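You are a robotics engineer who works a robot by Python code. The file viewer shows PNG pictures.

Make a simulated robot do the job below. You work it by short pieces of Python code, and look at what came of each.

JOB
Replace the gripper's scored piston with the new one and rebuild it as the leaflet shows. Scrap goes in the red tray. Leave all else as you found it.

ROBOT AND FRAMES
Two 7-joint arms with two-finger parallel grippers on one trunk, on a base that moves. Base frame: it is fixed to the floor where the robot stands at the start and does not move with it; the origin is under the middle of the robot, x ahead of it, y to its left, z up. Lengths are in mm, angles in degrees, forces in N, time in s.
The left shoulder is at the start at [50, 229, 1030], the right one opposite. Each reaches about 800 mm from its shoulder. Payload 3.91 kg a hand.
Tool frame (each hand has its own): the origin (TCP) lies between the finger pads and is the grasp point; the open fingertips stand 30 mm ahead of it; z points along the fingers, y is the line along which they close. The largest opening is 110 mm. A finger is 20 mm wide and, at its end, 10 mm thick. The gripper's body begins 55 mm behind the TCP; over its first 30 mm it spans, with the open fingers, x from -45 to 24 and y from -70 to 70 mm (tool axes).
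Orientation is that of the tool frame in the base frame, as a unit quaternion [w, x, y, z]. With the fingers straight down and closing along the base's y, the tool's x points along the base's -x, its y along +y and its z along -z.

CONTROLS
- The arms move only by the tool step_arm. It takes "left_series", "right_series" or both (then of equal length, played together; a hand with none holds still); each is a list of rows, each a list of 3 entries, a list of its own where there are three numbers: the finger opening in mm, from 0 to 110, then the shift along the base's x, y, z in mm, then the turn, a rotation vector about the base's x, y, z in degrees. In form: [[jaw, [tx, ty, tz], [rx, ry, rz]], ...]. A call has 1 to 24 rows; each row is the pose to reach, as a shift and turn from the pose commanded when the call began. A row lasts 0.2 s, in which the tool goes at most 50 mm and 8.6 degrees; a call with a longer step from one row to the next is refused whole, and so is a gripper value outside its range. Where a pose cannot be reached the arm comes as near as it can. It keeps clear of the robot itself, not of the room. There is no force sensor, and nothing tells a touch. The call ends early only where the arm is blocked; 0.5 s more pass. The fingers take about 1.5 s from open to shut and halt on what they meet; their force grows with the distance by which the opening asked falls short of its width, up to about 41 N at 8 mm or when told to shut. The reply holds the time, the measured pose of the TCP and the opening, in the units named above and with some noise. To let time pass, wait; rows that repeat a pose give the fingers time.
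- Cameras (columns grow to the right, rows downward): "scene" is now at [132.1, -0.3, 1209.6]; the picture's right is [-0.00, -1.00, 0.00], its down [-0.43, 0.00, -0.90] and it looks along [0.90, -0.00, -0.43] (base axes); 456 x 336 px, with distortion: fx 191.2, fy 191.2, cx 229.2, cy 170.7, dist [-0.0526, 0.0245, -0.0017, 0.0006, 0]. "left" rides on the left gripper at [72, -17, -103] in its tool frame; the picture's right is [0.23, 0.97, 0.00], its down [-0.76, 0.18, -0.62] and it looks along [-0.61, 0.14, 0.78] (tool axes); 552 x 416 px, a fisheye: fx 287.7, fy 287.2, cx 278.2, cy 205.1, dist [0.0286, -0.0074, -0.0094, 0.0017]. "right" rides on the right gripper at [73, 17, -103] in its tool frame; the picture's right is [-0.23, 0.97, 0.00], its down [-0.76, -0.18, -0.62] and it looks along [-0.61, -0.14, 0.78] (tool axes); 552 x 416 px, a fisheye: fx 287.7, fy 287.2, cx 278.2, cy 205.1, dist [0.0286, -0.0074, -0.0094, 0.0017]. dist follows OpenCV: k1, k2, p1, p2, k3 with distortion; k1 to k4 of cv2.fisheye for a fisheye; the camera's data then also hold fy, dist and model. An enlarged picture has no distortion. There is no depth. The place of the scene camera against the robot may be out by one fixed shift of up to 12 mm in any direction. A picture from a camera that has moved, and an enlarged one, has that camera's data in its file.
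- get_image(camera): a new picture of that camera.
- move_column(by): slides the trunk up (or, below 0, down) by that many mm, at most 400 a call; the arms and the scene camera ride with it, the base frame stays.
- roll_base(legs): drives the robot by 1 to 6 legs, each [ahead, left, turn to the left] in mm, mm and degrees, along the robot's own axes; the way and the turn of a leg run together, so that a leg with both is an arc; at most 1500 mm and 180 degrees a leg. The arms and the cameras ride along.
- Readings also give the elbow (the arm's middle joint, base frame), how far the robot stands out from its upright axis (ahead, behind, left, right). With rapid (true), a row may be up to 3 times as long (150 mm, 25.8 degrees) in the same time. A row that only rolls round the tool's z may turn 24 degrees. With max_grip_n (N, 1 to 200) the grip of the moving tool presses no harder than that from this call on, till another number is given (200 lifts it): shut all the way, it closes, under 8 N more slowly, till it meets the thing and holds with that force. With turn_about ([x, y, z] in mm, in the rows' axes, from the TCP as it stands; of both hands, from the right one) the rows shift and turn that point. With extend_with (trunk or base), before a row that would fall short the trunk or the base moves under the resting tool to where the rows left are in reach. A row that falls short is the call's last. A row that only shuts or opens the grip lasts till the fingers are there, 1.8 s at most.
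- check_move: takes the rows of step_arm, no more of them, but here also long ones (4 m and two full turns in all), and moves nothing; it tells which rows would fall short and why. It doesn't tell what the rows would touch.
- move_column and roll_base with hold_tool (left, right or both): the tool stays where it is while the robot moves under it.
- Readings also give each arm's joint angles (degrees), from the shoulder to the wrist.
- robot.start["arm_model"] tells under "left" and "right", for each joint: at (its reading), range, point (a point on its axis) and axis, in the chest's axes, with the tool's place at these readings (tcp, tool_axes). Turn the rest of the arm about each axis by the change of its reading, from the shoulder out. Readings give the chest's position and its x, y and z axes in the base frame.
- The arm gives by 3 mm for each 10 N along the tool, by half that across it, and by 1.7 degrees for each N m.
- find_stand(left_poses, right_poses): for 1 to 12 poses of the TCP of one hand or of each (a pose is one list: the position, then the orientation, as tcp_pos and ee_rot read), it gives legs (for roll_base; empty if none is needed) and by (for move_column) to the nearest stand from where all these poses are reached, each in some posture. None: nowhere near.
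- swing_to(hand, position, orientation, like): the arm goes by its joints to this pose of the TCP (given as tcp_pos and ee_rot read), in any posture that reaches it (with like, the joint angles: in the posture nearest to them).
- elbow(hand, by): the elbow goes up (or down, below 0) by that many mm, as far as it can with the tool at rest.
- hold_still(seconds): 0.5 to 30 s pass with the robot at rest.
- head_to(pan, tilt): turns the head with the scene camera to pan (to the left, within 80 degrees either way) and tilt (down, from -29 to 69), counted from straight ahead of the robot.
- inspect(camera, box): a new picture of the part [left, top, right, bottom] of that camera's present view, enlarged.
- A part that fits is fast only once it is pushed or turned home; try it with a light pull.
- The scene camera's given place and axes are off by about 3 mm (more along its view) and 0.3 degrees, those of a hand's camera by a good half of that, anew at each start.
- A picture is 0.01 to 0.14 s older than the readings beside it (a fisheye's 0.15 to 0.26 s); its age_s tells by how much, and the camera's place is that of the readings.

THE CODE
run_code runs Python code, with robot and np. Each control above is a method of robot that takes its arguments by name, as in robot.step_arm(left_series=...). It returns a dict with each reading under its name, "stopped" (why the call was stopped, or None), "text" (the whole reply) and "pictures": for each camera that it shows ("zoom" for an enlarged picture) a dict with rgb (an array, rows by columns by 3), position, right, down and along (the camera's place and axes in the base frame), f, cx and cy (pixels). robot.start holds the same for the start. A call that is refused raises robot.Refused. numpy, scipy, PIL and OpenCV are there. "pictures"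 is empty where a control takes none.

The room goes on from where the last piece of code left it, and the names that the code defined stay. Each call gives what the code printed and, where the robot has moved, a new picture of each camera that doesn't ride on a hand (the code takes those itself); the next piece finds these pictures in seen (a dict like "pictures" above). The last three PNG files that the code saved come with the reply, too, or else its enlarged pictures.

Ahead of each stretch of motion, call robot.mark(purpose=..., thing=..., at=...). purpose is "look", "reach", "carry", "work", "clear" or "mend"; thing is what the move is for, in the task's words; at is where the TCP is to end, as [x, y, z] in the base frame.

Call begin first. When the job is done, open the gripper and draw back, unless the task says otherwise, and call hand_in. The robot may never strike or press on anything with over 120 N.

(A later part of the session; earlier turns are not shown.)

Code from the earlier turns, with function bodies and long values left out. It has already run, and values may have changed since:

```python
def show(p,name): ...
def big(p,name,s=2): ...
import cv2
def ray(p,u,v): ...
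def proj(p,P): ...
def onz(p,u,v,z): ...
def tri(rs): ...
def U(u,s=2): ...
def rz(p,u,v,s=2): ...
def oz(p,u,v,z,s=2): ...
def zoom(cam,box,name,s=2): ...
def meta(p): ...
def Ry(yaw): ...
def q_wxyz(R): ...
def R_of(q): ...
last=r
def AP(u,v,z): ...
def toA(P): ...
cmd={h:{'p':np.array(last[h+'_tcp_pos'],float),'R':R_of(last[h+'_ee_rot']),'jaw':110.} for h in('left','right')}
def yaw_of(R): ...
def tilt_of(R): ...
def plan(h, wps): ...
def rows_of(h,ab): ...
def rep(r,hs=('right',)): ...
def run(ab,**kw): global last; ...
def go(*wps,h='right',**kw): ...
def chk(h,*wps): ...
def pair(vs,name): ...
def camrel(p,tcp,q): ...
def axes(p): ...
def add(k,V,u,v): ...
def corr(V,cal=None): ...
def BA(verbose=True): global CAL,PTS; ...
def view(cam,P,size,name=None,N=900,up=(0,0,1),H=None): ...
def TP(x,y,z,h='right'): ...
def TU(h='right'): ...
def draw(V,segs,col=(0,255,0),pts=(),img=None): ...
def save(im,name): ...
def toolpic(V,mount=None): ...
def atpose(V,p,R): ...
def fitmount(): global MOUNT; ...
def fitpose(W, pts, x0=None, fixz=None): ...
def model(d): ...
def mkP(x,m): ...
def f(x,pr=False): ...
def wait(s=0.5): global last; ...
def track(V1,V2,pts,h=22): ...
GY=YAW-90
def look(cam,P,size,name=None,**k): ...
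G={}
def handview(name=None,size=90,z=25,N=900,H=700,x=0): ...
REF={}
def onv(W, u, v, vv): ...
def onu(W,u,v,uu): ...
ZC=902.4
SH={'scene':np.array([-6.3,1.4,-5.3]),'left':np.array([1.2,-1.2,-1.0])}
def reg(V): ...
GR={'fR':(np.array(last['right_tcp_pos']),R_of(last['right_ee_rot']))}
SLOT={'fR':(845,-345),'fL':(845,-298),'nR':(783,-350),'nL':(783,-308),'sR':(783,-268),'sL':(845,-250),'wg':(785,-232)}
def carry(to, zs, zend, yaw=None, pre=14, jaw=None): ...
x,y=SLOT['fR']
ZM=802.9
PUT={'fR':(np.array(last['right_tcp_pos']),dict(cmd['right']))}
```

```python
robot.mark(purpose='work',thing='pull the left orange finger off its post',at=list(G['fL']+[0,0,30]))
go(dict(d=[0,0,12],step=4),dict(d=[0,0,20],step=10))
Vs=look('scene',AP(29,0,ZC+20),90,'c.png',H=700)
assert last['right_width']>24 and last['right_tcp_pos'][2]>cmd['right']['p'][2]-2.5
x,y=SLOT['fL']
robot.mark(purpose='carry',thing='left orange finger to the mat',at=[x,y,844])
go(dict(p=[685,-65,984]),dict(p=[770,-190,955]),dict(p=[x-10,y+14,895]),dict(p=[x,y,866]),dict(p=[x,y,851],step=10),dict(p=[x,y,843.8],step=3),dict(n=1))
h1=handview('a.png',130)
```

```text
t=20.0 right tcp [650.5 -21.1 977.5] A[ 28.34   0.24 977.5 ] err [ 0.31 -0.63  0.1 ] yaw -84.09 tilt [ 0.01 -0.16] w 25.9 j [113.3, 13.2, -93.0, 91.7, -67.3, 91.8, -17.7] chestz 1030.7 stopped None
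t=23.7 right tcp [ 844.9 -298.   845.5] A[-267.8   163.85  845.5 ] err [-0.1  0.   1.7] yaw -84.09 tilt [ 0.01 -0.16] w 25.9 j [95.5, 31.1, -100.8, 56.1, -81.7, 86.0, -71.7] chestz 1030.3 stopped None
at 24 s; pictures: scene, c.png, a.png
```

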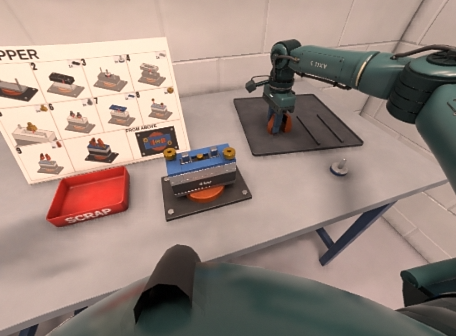

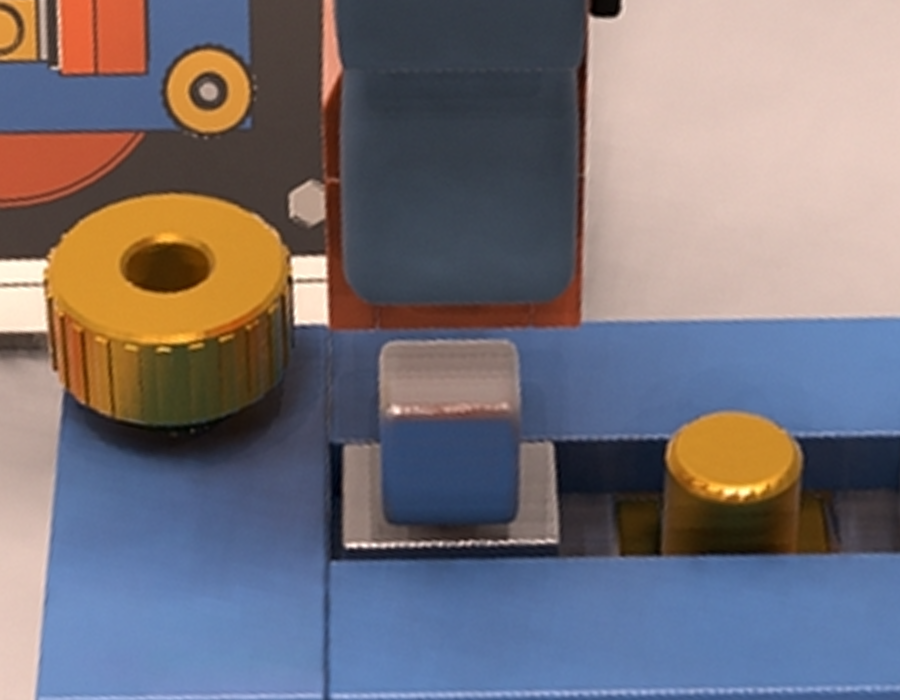

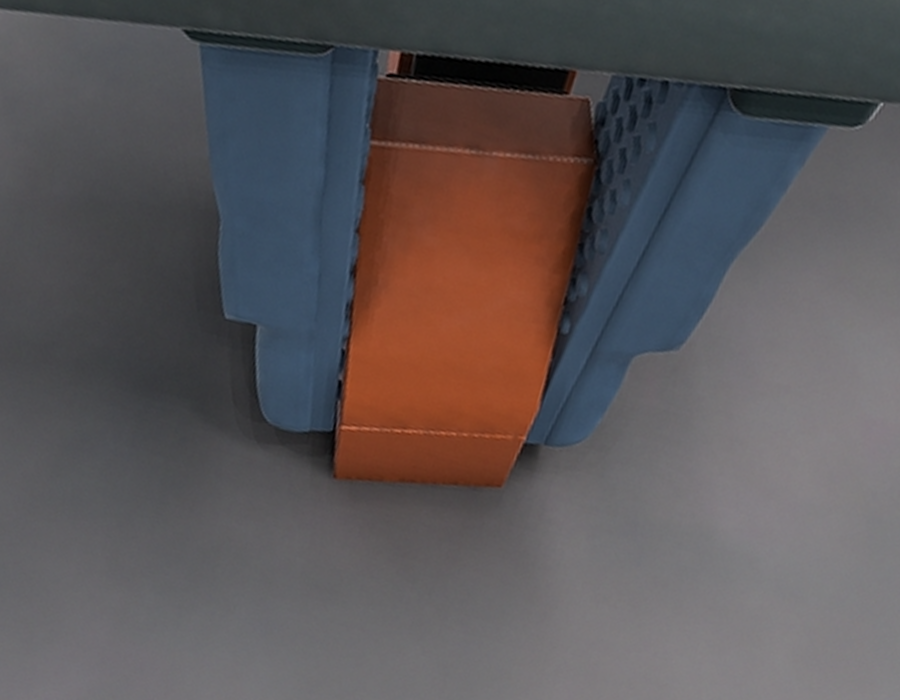

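```python
PUT['fL']=(np.array(last['right_tcp_pos']),dict(cmd['right']))
Ns=look('scene',AP(0,0,ZC+5),160,None,N=1300,H=700); Nl=look('left',AP(0,0,ZC+5),110,None,N=1100,H=700)
def circ(c,r,n=48): return [np.array(c)+[r*np.cos(t),r*np.sin(t),0] for t in np.linspace(0,2*np.pi,n+1)]
def rect(u0,u1,v0,v1,z): return [AP(u0,v0,z),AP(u1,v0,z),AP(u1,v1,z),AP(u0,v1,z),AP(u0,v0,z)]
segs=[rect(-70,70,-28.8,28.8,ZC),rect(22,36,-7,7,ZC+17),rect(-36,-22,-7,7,ZC+17),circ(AP(58.15,18.04,ZC+17),12.5),circ(AP(-58.15,-18.04,ZC+17),12.5),circ(AP(58.15,18.04,ZC+5),12.5),circ(AP(-58.15,-18.04,ZC+5),12.5),circ(AP(0,0,ZC+6),6.5)]
save(draw(Ns,segs),'a.png'); save(draw(Nl,segs),'b.png')
```

```text
at 24 s; pictures: a.png, b.png
```

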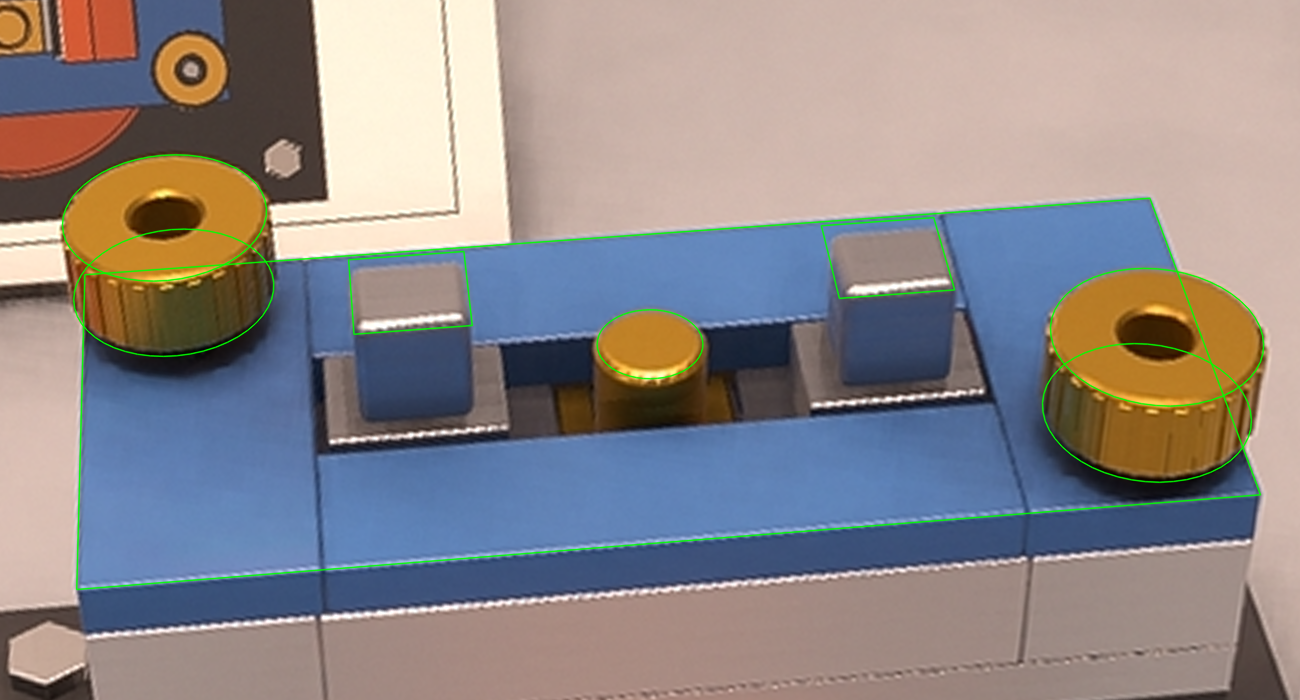

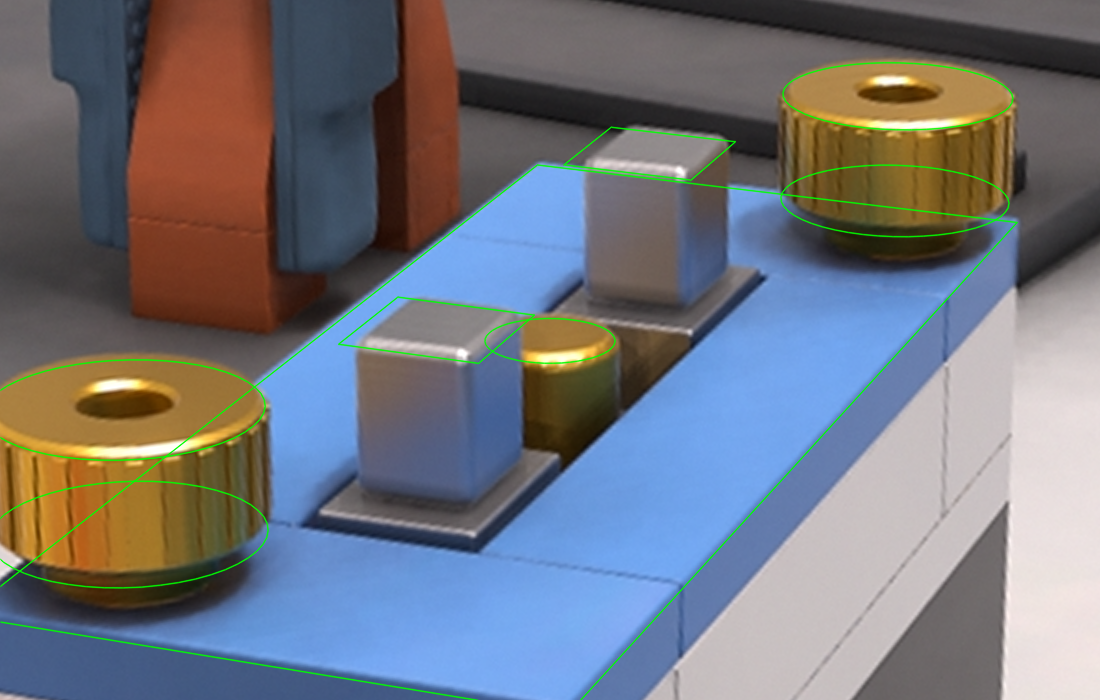

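```python
x,y=SLOT['fL']
robot.mark(purpose='clear',thing='left orange finger',at=[x,y,905])
go(dict(jaw=38,d=[0,0,1.2]),dict(n=1),dict(p=[x,y,875]),dict(p=[x,y,905]))
NR=AP(-58.15,-18.04,ZC+36.5); NL=AP(58.15,18.04,ZC+36.5); Y0=-173; Y1=-57
robot.mark(purpose='reach',thing='right knurled nut',at=list(NR))
go(dict(p=[x-25,y+25,945],yaw=-100,jaw=35),dict(p=[NR[0]+25,NR[1]-25,985],yaw=-157),dict(p=NR+[0,0,26],yaw=Y0),dict(p=NR+[0,0,6]),dict(p=NR),dict(n=2))
h1=handview('a.png',80,z=22); Vl=look('left',NR-[0,0,25],80,'b.png',H=700)
segs=[circ(AP(-58.15,-18.04,ZC+17.5),4.6),circ(AP(-58.15,-18.04,ZC+17),12.8),rect(-36,-22,-6,6,ZC+17)]
save(draw(h1,segs),'a.png')
```

```text
t=24.9 right tcp [ 844.6 -298.5  905.8] A[-268.26  163.5   905.8 ] err [-0.4 -0.5  0.8] yaw -84.09 tilt [ 0.09 -0.08] w 37.3 j [102.0, 30.4, -101.5, 54.5, -78.5, 91.6, -72.7] chestz 1030.1 stopped None
t=27.9 right tcp [ 640.5 -109.2  938.7] A[-58.18 -19.14 938.7 ] err [-1.09 -0.15 -0.2 ] yaw -173.00 tilt [ 0.02 -0.34] w 34.5 j [117.8, 28.5, -104.2, 106.8, -66.9, 83.5, 66.8] chestz 1030.3 stopped None
at 28 s; pictures: scene, b.png, a.png
```

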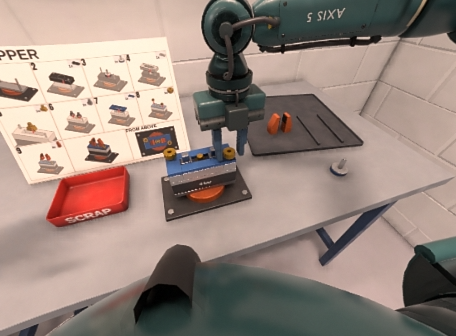

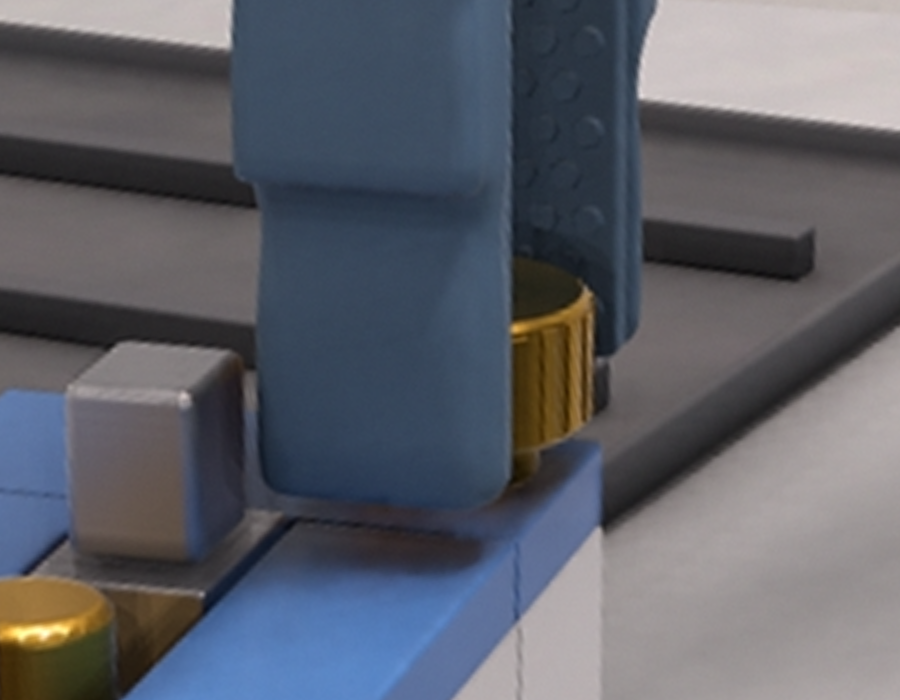

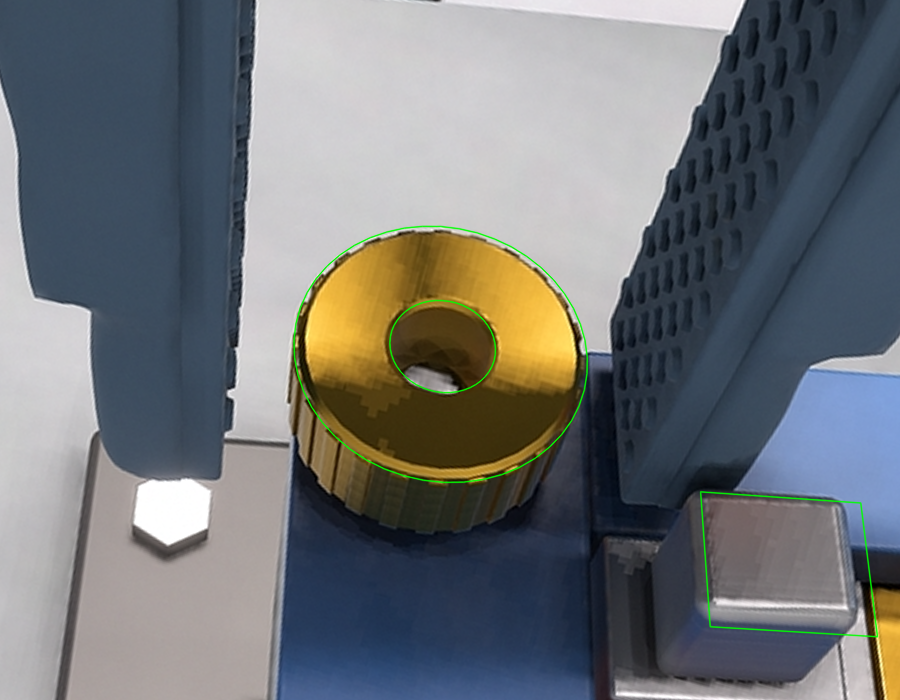

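```python
robot.mark(purpose='work',thing='unscrew the right knurled nut',at=list(NR))
go(dict(p=NR+[0.5,0.1,0],jaw=30),dict(jaw=0))
def nutview(c,name=None): 
    return look('left',np.array([c[0],c[1],ZC+12]),60,name,N=600,H=600), look('scene',np.array([c[0],c[1],ZC+12]),60,None,N=600,H=600)
n0=handview(None,80,z=22,N=600,H=600)
go(dict(yaw=Y0+4,n=1),dict(yaw=Y0+14,n=1),dict(yaw=Y0+30,n=1),dict(yaw=Y1,rstep=22),dict(n=2))
n1=handview(None,80,z=22,N=600,H=600); pair([n0,n1],'a.png')
a,b=nutview(NR); pair([a,b],'b.png')
```

```text
t=29.1 right tcp [ 640.4 -109.3  938.8] A[-58.27 -19.25 938.8 ] err [-1.69 -0.35 -0.1 ] yaw -173.00 tilt [ 0.01 -0.11] w 24.0 j [117.7, 28.5, -104.1, 106.8, -66.8, 83.4, 66.7] chestz 1030.3 stopped None
t=31.1 right tcp [ 641.5 -109.4  939.4] A[-58.49 -18.17 939.4 ] err [-0.59 -0.45  0.5 ] yaw -57.13 tilt [0.16 0.05] w 24.0 j [107.6, 30.0, -92.6, 107.0, -73.7, 91.5, -46.1] chestz 1033.4 stopped None
at 31 s; pictures: scene, a.png, b.png
```

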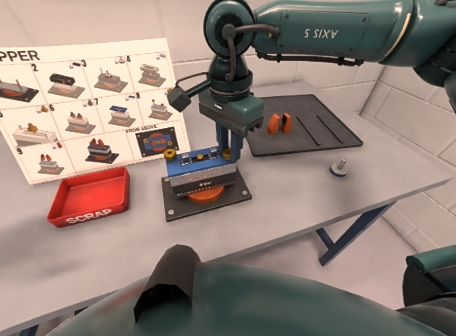

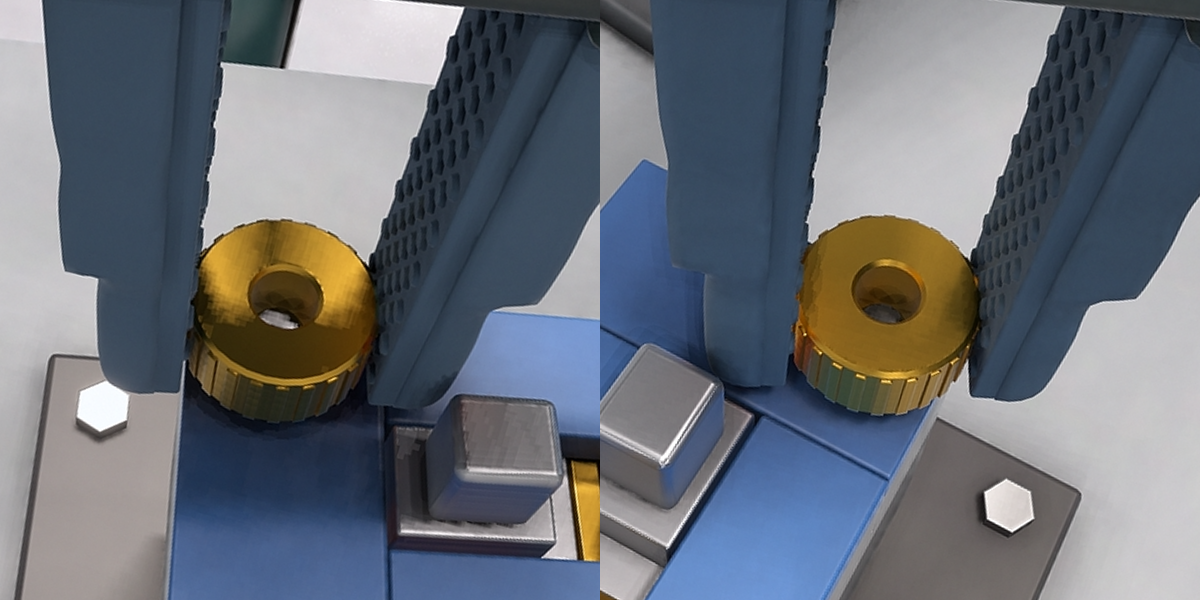

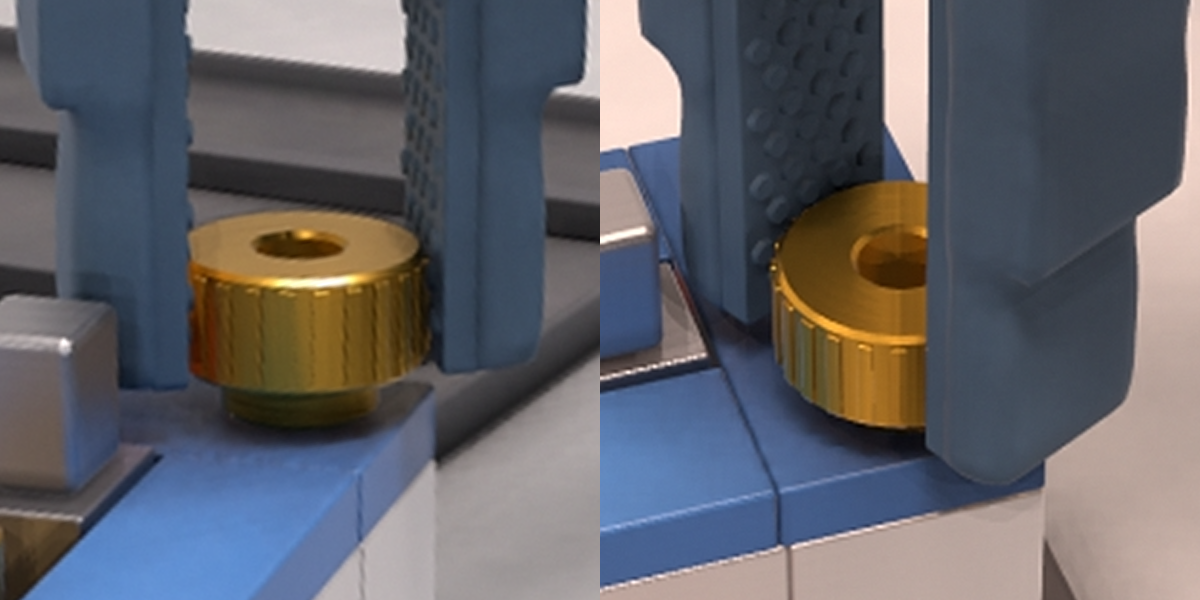

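```python
def onaxis(W,u,v,c):
    o,d=ray(W,u,v); t=((np.array(c[:2])-o[:2])@d[:2])/(d[:2]@d[:2]); return o+t*d
cFR=AP(-70,-28.8,0)
print('before',onaxis(Nl,898,89,NR),onaxis(Nl,1017,218,cFR))
print('after',onaxis(a,300,243,NR),onaxis(a,434,384,cFR))
```

```text
before [ 641.53 -109.08  920.09] [ 632.14 -121.99  902.87]
after [ 641.55 -109.07  920.3 ] [ 632.11 -122.    902.74]
at 31 s; pictures: none, as the robot has not moved
```

```python
def sweep(y0,y1):
    fr=np.cumsum([16,23.5,23.5,23.5,20,9.5])/116
    return [dict(yaw=y0+(y1-y0)*f,n=1) for f in fr]
def nutz(c,zexp):
    # height of the nut's top from the left camera: dark bore in the top face
    V=look('left',np.array([c[0],c[1],ZC+17]),60,None,N=600,H=600); return V
def unscrew(c,rise,tens=1.5):
    p=np.array(c)+[0,0,rise]
    go(dict(jaw=31),dict(p=p,n=1),*sweep(Y1,Y0),dict(n=1),dict(jaw=0),dict(p=p+[0,0,tens],n=1),*sweep(Y0,Y1),dict(n=2))
    return nutz(c,0)
vs=[nutz(NR,0)]
vs.append(unscrew(NR+[0.3,0,0],0.3))
print(track(vs[0],vs[1],[(300,295),(434,435),(60,395)],h=25)-np.array([(300,295),(434,435),(60,395)]))
pair(vs,'a.png')
```

```text
t=35.9 right tcp [ 641.4 -108.   941.1] A[-57.09 -18.12 941.1 ] err [-0.49  1.05  0.4 ] yaw -56.72 tilt [0.05 0.1 ] w 23.9 j [107.8, 29.8, -92.2, 106.7, -73.3, 92.0, -46.4] chestz 1028.7 stopped None
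[[ 2.62 -4.53]
 [ 4.51 -1.53]
 [ 2.5  -0.78]]
at 36 s; pictures: scene, a.png
```

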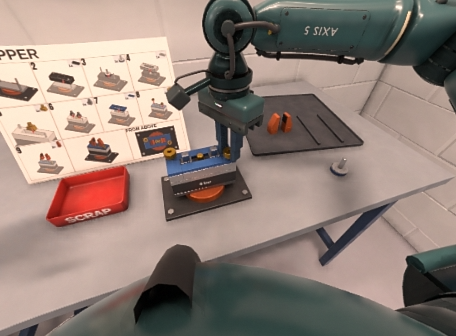

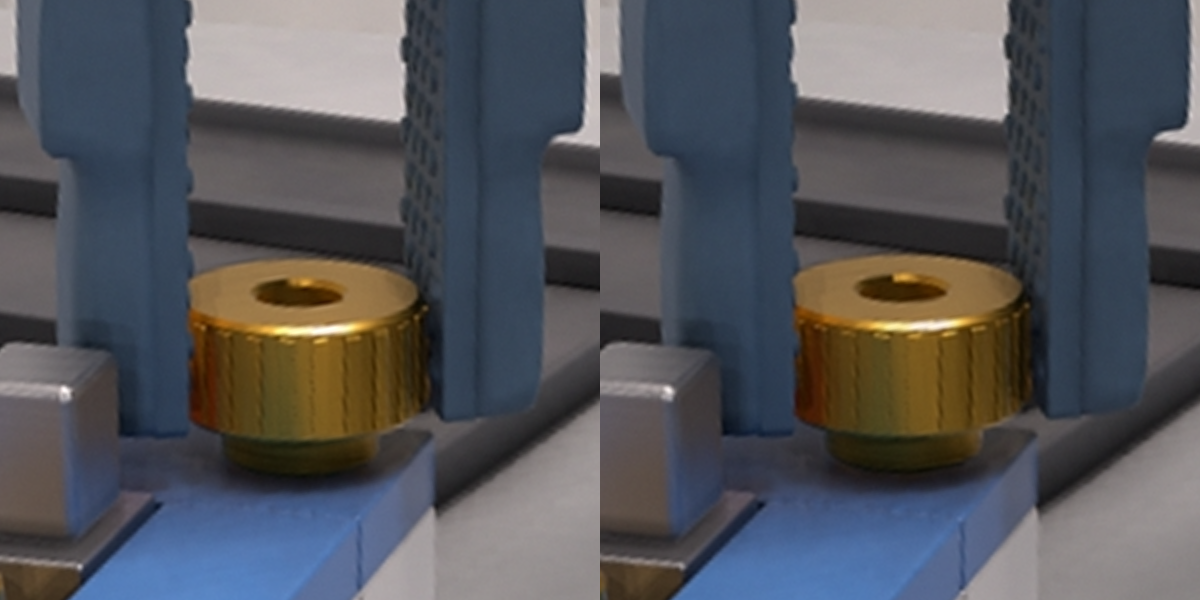

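```python
def tm(V0,V1,c,hw,hh,sr=45):
    g0=cv2.cvtColor(V0['rgb'],cv2.COLOR_RGB2GRAY).astype('float32'); g1=cv2.cvtColor(V1['rgb'],cv2.COLOR_RGB2GRAY).astype('float32')
    u,v=c; T=g0[v-hh:v+hh+1,u-hw:u+hw+1]; u0=max(0,u-hw-sr); v0=max(0,v-hh-sr); S=g1[v0:v+hh+1+sr,u0:u+hw+1+sr]
    m=cv2.matchTemplate(S,T,cv2.TM_CCOEFF_NORMED); _,mx,_,(x,y)=cv2.minMaxLoc(m)
    def sub(a,b,c): return 0.5*(a-c)/(a-2*b+c) if a-2*b+c<0 else 0
    dx=sub(*m[y,x-1:x+2]) if 0<x<m.shape[1]-1 else 0; dy=sub(*m[y-1:y+2,x]) if 0<y<m.shape[0]-1 else 0
    return np.array([x+dx+u0-(u-hw),y+dy+v0-(v-hh)]),mx
def riseR(V):
    n,q=tm(vs[0],V,(300,298),85,45); p,q2=tm(vs[0],V,(60,385),45,40); return -(n[1]-p[1])/9.5,q,q2
rise=riseR(vs[1])[0]+0.35; print(rise)
for i in range(3):
    V=unscrew(NR+[0.3,0,0],rise,tens=2.2); vs.append(V); r2,q,q2=riseR(V); r2+=0.35; print('rise',r2,q,q2)
    d=r2-rise; rise=r2
    if d>0.9 or d<0.15: break
pair(vs[-2:],'a.png')
```

```text
0.74474
t=40.7 right tcp [ 641.5 -108.1  941.3] A[-57.2  -18.03 941.3 ] err [-0.39  0.95 -0.54] yaw -56.56 tilt [-0.05 -0.1 ] w 23.6 j [107.5, 29.7, -91.8, 106.5, -73.4, 92.4, -46.5] chestz 1028.8 stopped None
rise 1.1664319 0.9485963582992554 0.9920036792755127
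t=45.5 right tcp [ 641.5 -108.2  941.6] A[-57.3  -18.04 941.6 ] err [-0.39  0.85 -0.67] yaw -56.72 tilt [-0.01 -0.26] w 23.5 j [107.5, 29.8, -91.8, 106.7, -73.6, 92.4, -46.2] chestz 1030.7 stopped None
rise 1.556241 0.9563614130020142 0.9915338158607483
t=50.3 right tcp [ 640.3 -109.1  941. ] A[-58.06 -19.33 941.  ] err [-1.59 -0.05 -1.66] yaw -56.87 tilt [-0.01 -0.26] w 23.5 j [107.2, 29.7, -91.5, 106.5, -73.6, 92.8, -46.1] chestz 1030.9 stopped None
rise 1.9872552 0.9593225717544556 0.9891379475593567
at 50 s; pictures: scene, a.png
```

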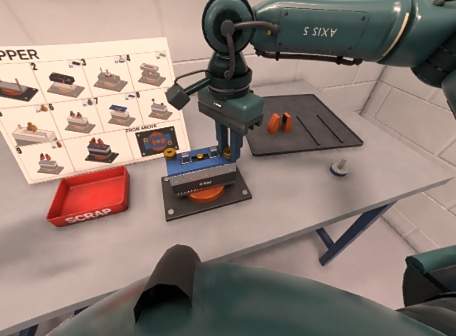

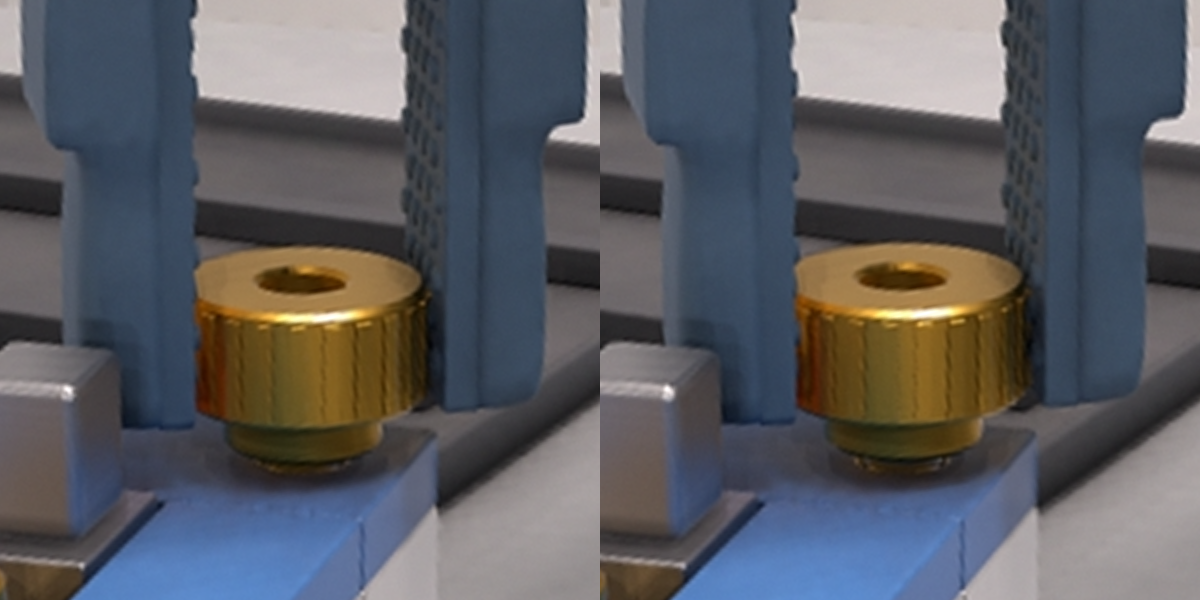

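```python
for i in range(5):
    V=unscrew(NR+[0.3,0,0],rise,tens=2.2); vs.append(V); r2,q,q2=riseR(V); r2+=0.35; print('rise',r2,q,q2)
    d=r2-rise; rise=r2
    if d>0.7 or d<0.25: break
pair(vs[-2:],'a.png'); print(len(vs))
```

```text
t=54.9 right tcp [ 640.3 -109.2  941.2] A[-58.16 -19.34 941.2 ] err [-1.59 -0.15 -1.89] yaw -56.87 tilt [ 0.05 -0.16] w 23.6 j [107.0, 29.7, -91.2, 106.7, -73.9, 92.8, -45.9] chestz 1031.2 stopped None
rise 2.388677 0.9398683309555054 0.9923038482666016
t=59.7 right tcp [ 642.2 -108.9  942.1] A[-58.07 -17.42 942.1 ] err [ 0.31  0.15 -1.39] yaw -56.62 tilt [-0.06 -0.36] w 23.6 j [107.3, 29.7, -91.1, 106.3, -73.5, 93.1, -46.5] chestz 1029.3 stopped None
rise 2.7822123 0.9310775399208069 0.9878210425376892
t=64.5 right tcp [ 642.2 -109.1  942. ] A[-58.27 -17.44 942.  ] err [ 0.31 -0.05 -1.88] yaw -56.87 tilt [ 0.09 -0.31] w 23.7 j [106.7, 29.7, -90.7, 106.6, -74.1, 93.3, -45.9] chestz 1031.2 stopped None
rise 3.2273579 0.9359064698219299 0.9881569147109985
t=69.4 right tcp [ 641.9 -108.3  943.1] A[-57.44 -17.66 943.1 ] err [ 0.01  0.75 -1.23] yaw -56.97 tilt [ 0.05 -0.16] w 23.7 j [105.8, 29.8, -89.6, 106.5, -74.5, 94.1, -45.8] chestz 1030.9 stopped None
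rise 3.642506167763158 0.9382783770561218 0.9904840588569641
t=74.2 right tcp [ 641.4 -108.4  943. ] A[-57.49 -18.16 943.  ] err [-0.49  0.65 -1.74] yaw -56.62 tilt [-0.05  0.16] w 23.6 j [106.1, 29.9, -90.0, 106.5, -74.1, 93.7, -46.2] chestz 1031.3 stopped None
rise 3.5701120476973687 0.6627811193466187 0.9847005009651184
10
at 74 s; pictures: scene, a.png
```

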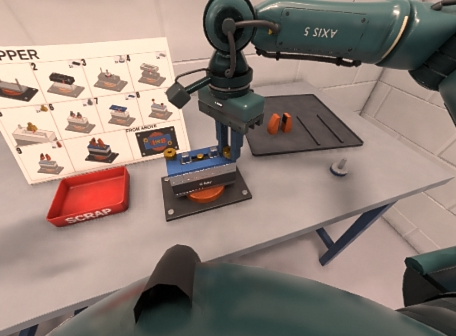

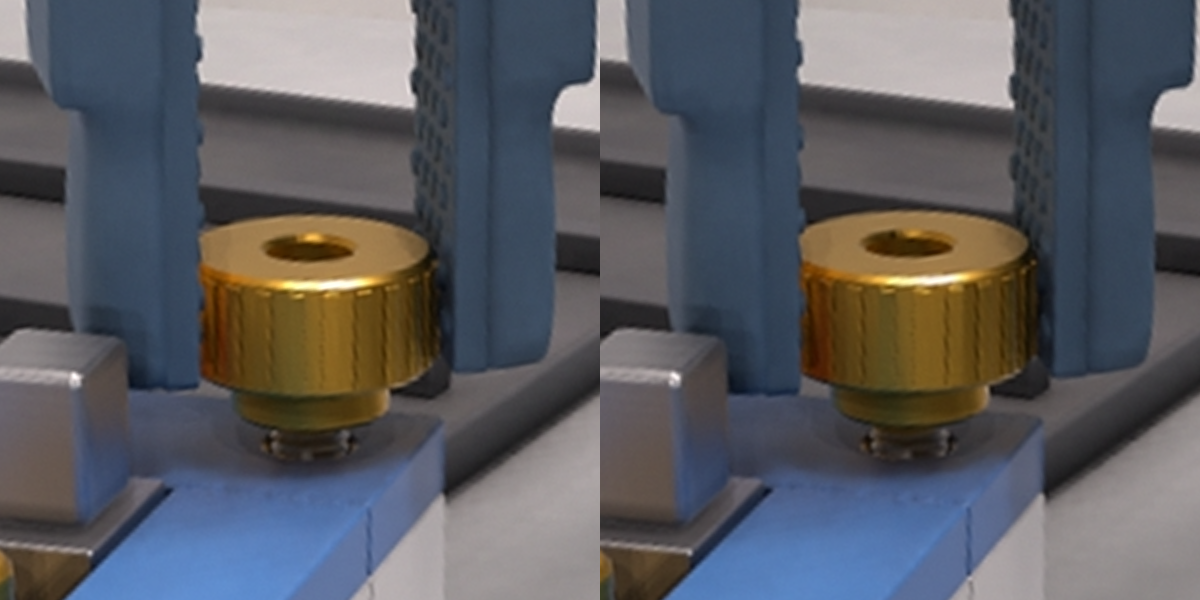

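```python
def riseR(V):
    n,q=tm(vs[0],V,(300,298),85,45,sr=150); p,q2=tm(vs[0],V,(60,385),45,40); return -(n[1]-p[1])/9.5,q,q2
rise=riseR(vs[-1])[0]+0.35; print(rise)
for i in range(4):
    V=unscrew(NR+[0.3,0,0],rise,tens=2.2); vs.append(V); r2,q,q2=riseR(V); r2+=0.35; print('rise',r2,q,q2)
    d=r2-rise; rise=r2
    if d>0.7 or d<0.25: break
pair(vs[-2:],'a.png'); print(len(vs))
```

```text
4.0208135
t=79.0 right tcp [ 640.7 -107.6  944.1] A[-56.61 -18.77 944.1 ] err [-1.19  1.45 -1.02] yaw -56.82 tilt [-0.16 -0.05] w 23.6 j [106.1, 29.8, -90.1, 106.6, -74.1, 93.5, -46.0] chestz 1031.8 stopped None
rise 4.44348 0.9039171934127808 0.9806349277496338
t=83.7 right tcp [ 640.9 -107.9  944.6] A[-56.93 -18.61 944.6 ] err [-0.99  1.15 -0.94] yaw -56.72 tilt [-0.1   0.05] w 23.3 j [106.2, 29.9, -89.7, 106.5, -74.1, 93.9, -46.1] chestz 1030.5 stopped None
rise 4.874462 0.880896806716919 0.9764342308044434
t=88.6 right tcp [ 641.8 -109.1  945.2] A[-58.22 -17.84 945.2 ] err [-0.09 -0.05 -0.77] yaw -56.97 tilt [ 0.1  -0.05] w 23.3 j [105.9, 29.7, -89.0, 106.3, -74.3, 94.7, -45.6] chestz 1030.3 stopped None
rise 7.1430006 0.9332288503646851 0.9606836438179016
13
at 89 s; pictures: scene, a.png
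```

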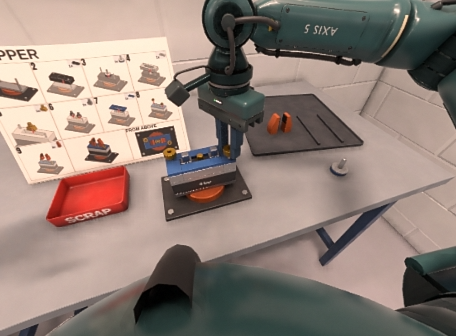

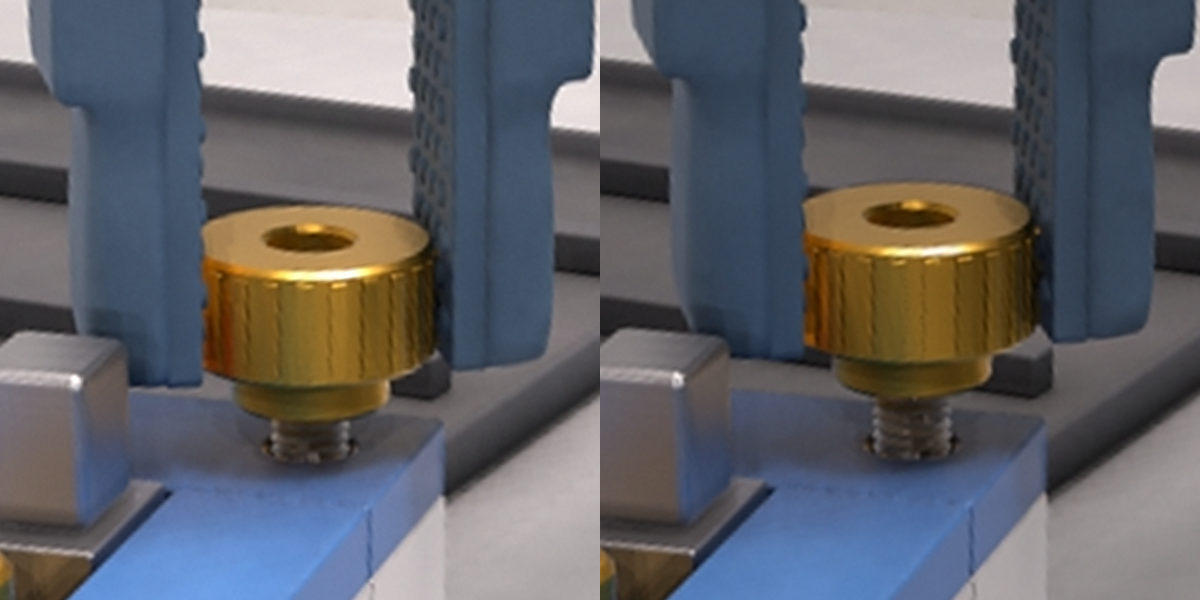

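```python
REF['nR']=handview(None,80,z=22); GR['nR']=(np.array(last['right_tcp_pos']),R_of(last['right_ee_rot']),dict(cmd['right']),rise)
x,y=SLOT['nR']; off=cmd['right']['p'][2]-(ZC+rise); print(off)
robot.mark(purpose='carry',thing='right knurled nut to the mat',at=[x,y,ZM+off])
go(dict(d=[0,0,10],step=5),dict(d=[0,0,14]),dict(p=[670,-165,972],yaw=-65),dict(p=[x-25,y+30,905],yaw=GY),dict(p=[x,y,866]),dict(p=[x,y,ZM+off+6],step=12),dict(p=[x,y,ZM+off-1.2],step=3),dict(n=1))
h1=handview('a.png',100); Vs=look('scene',[x,y,812],70,'c.png',H=700)
Vl=look('left',AP(-58,-18,ZC+5),50,'b.png',H=600)
```

```text
36.43143234252932
t=92.3 right tcp [ 785.1 -351.   839.7] A[-314.08   98.72  839.7 ] err [ 2.1  -1.    1.57] yaw -83.84 tilt [-0.08 -0.09] w 23.3 j [95.0, 47.8, -97.8, 76.7, -85.8, 86.8, -67.5] chestz 1028.6 stopped None
at 92 s; pictures: scene, a.png, c.png, b.png
```

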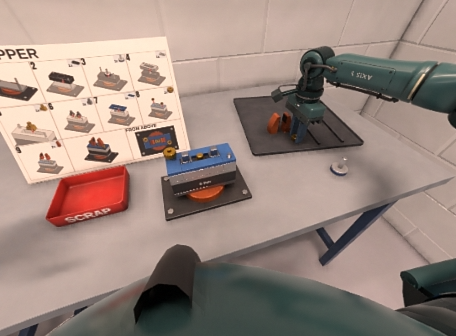

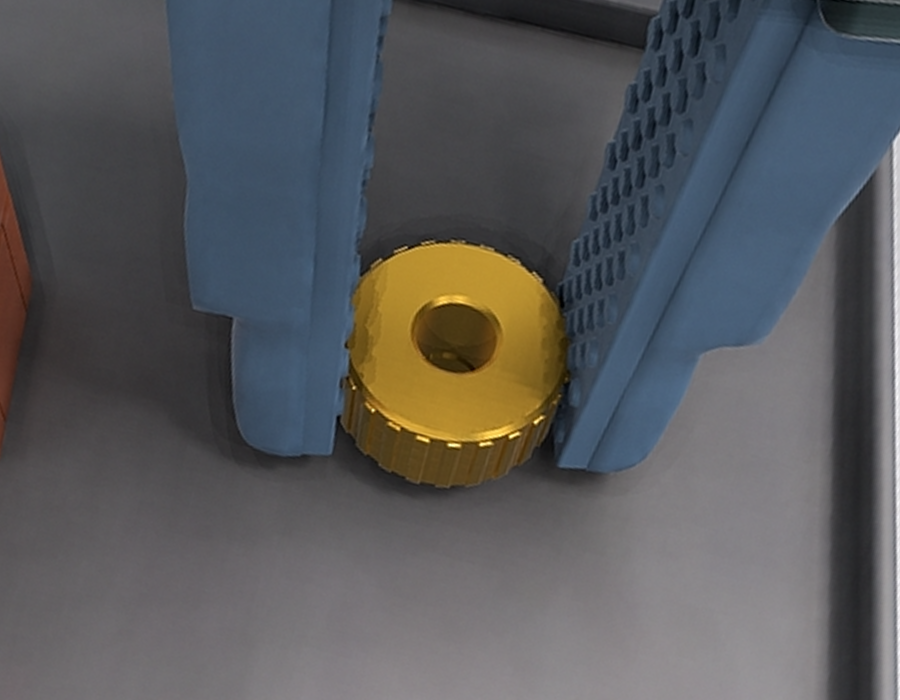

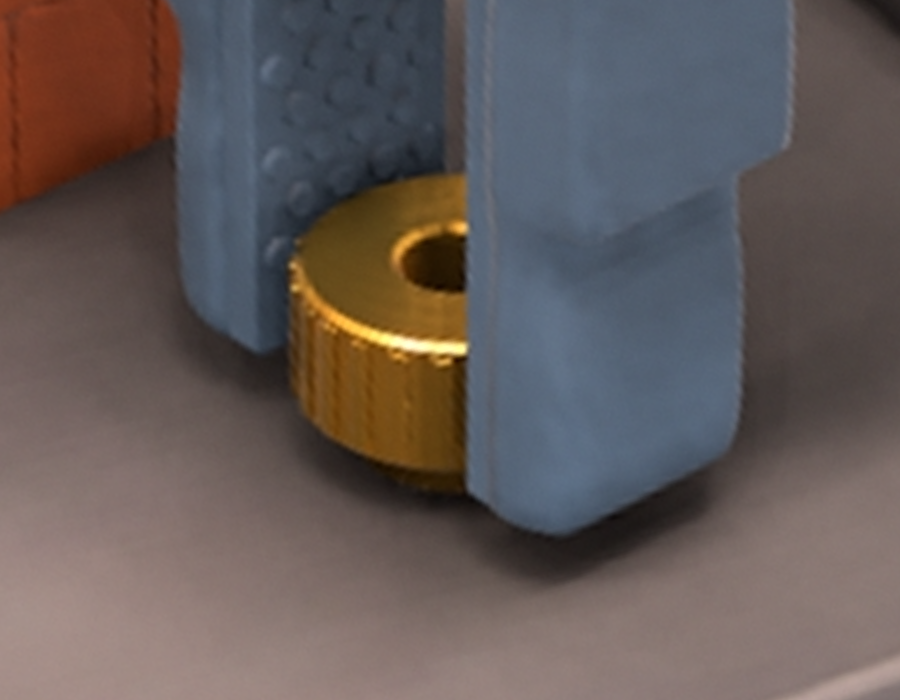

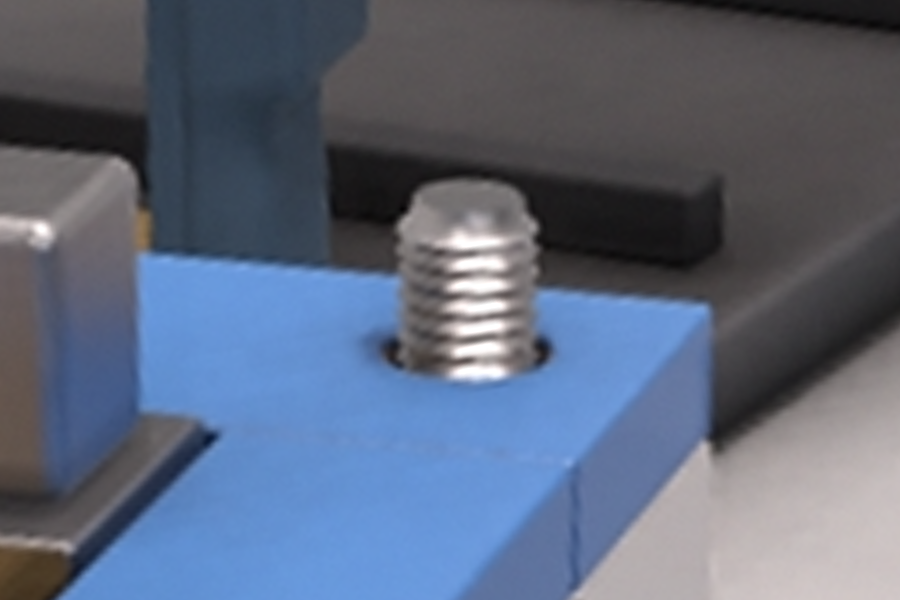

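```python
PUT['nR']=(np.array(last['right_tcp_pos']),dict(cmd['right']))
robot.mark(purpose='clear',thing='right knurled nut',at=[x,y,870])
go(dict(jaw=35,d=[0,0,1.0]),dict(n=1),dict(p=[x,y,868]))
robot.mark(purpose='reach',thing='left knurled nut',at=list(NL))
go(dict(p=[x-15,y+30,920],yaw=-96,jaw=34),dict(p=[NL[0]+25,NL[1]-70,985],yaw=-148),dict(p=NL+[0,0,28],yaw=Y0),dict(p=NL+[0,0,6]),dict(p=NL),dict(n=2))
h1=handview(None,80,z=22)
segs=[circ(AP(58.15,18.04,ZC+17.5),4.6),circ(AP(58.15,18.04,ZC+17),12.8),rect(22,36,-6,6,ZC+17)]
save(draw(h1,segs),'a.png'); Vs=look('scene',NL-[0,0,25],80,'b.png',H=700)
```

```text
t=93.5 right tcp [ 784.1 -349.7  868.8] A[-312.68   97.86  868.8 ] err [1.1 0.3 0.8] yaw -83.84 tilt [-0.08 -0.09] w 35.6 j [97.6, 47.9, -96.7, 76.6, -84.9, 90.3, -67.6] chestz 1028.5 stopped None
t=97.1 right tcp [665.2  10.6 939.5] A[ 58.28  18.25 939.5 ] err [0.19 0.15 0.6 ] yaw -172.78 tilt [-0.34 -0.14] w 34.0 j [110.3, 7.1, -96.8, 85.8, -69.3, 87.7, 69.9] chestz 1029.7 stopped None
at 97 s; pictures: scene, a.png, b.png
```

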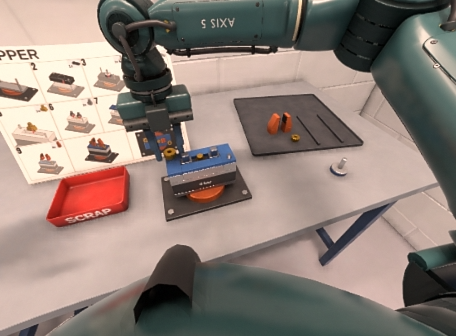

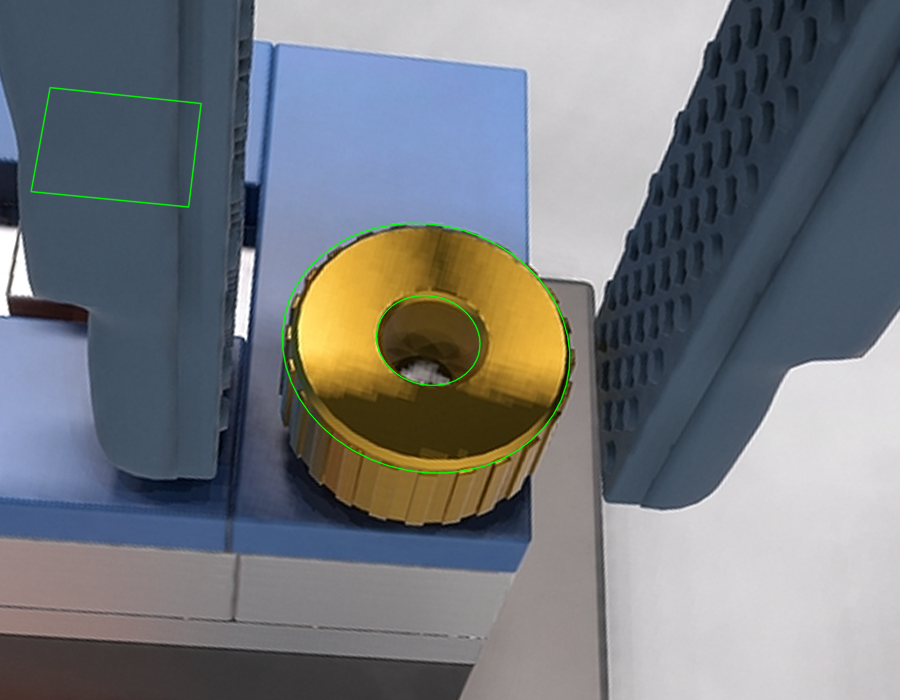

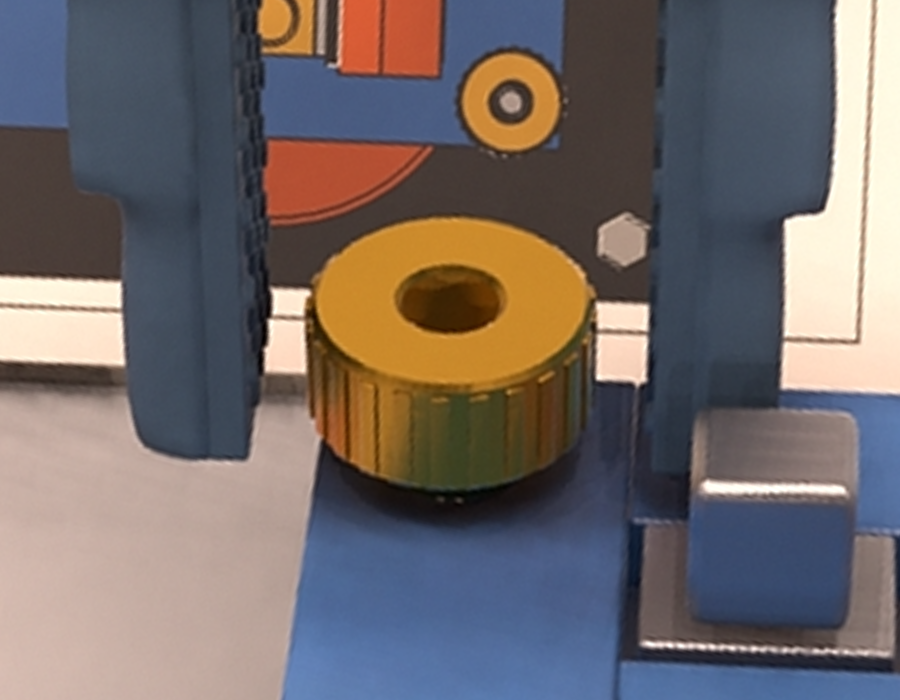

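```python
robot.mark(purpose='work',thing='unscrew the left knurled nut',at=list(NL))
NLc=NL+[0,0.3,0]
go(dict(p=NLc,jaw=30),dict(jaw=0),dict(yaw=Y0+5,n=1),dict(yaw=Y0+20,n=1),dict(yaw=Y1-10,rstep=22),dict(yaw=Y1,n=1),dict(n=1))
vl=[nutz(NL,0)]
def stroke(c,rise,ya,yb):
    p=np.array(c)+[0,0,rise]
    go(dict(jaw=31),*sweep(yb,ya),dict(p=p,n=1),dict(jaw=0),*sweep(ya,yb),dict(n=1))
    return nutz(c,0)
vl.append(stroke(NLc,0.5,Y0,Y1)); pair(vl,'a.png')
```

```text
t=99.8 right tcp [665.3  10.9 939.8] A[ 58.57  18.38 939.8 ] err [0.29 0.15 0.9 ] yaw -56.82 tilt [ 0.15 -0.21] w 23.7 j [103.2, 7.4, -88.1, 86.1, -77.4, 94.6, -43.7] chestz 1030.3 stopped None
t=104.2 right tcp [665.   10.7 939.6] A[ 58.4   18.06 939.6 ] err [-0.01 -0.05  0.2 ] yaw -57.07 tilt [ 0.09 -0.31] w 23.6 j [102.9, 7.2, -87.8, 85.9, -77.6, 94.9, -43.4] chestz 1031.1 stopped None
at 104 s; pictures: scene, a.png
```

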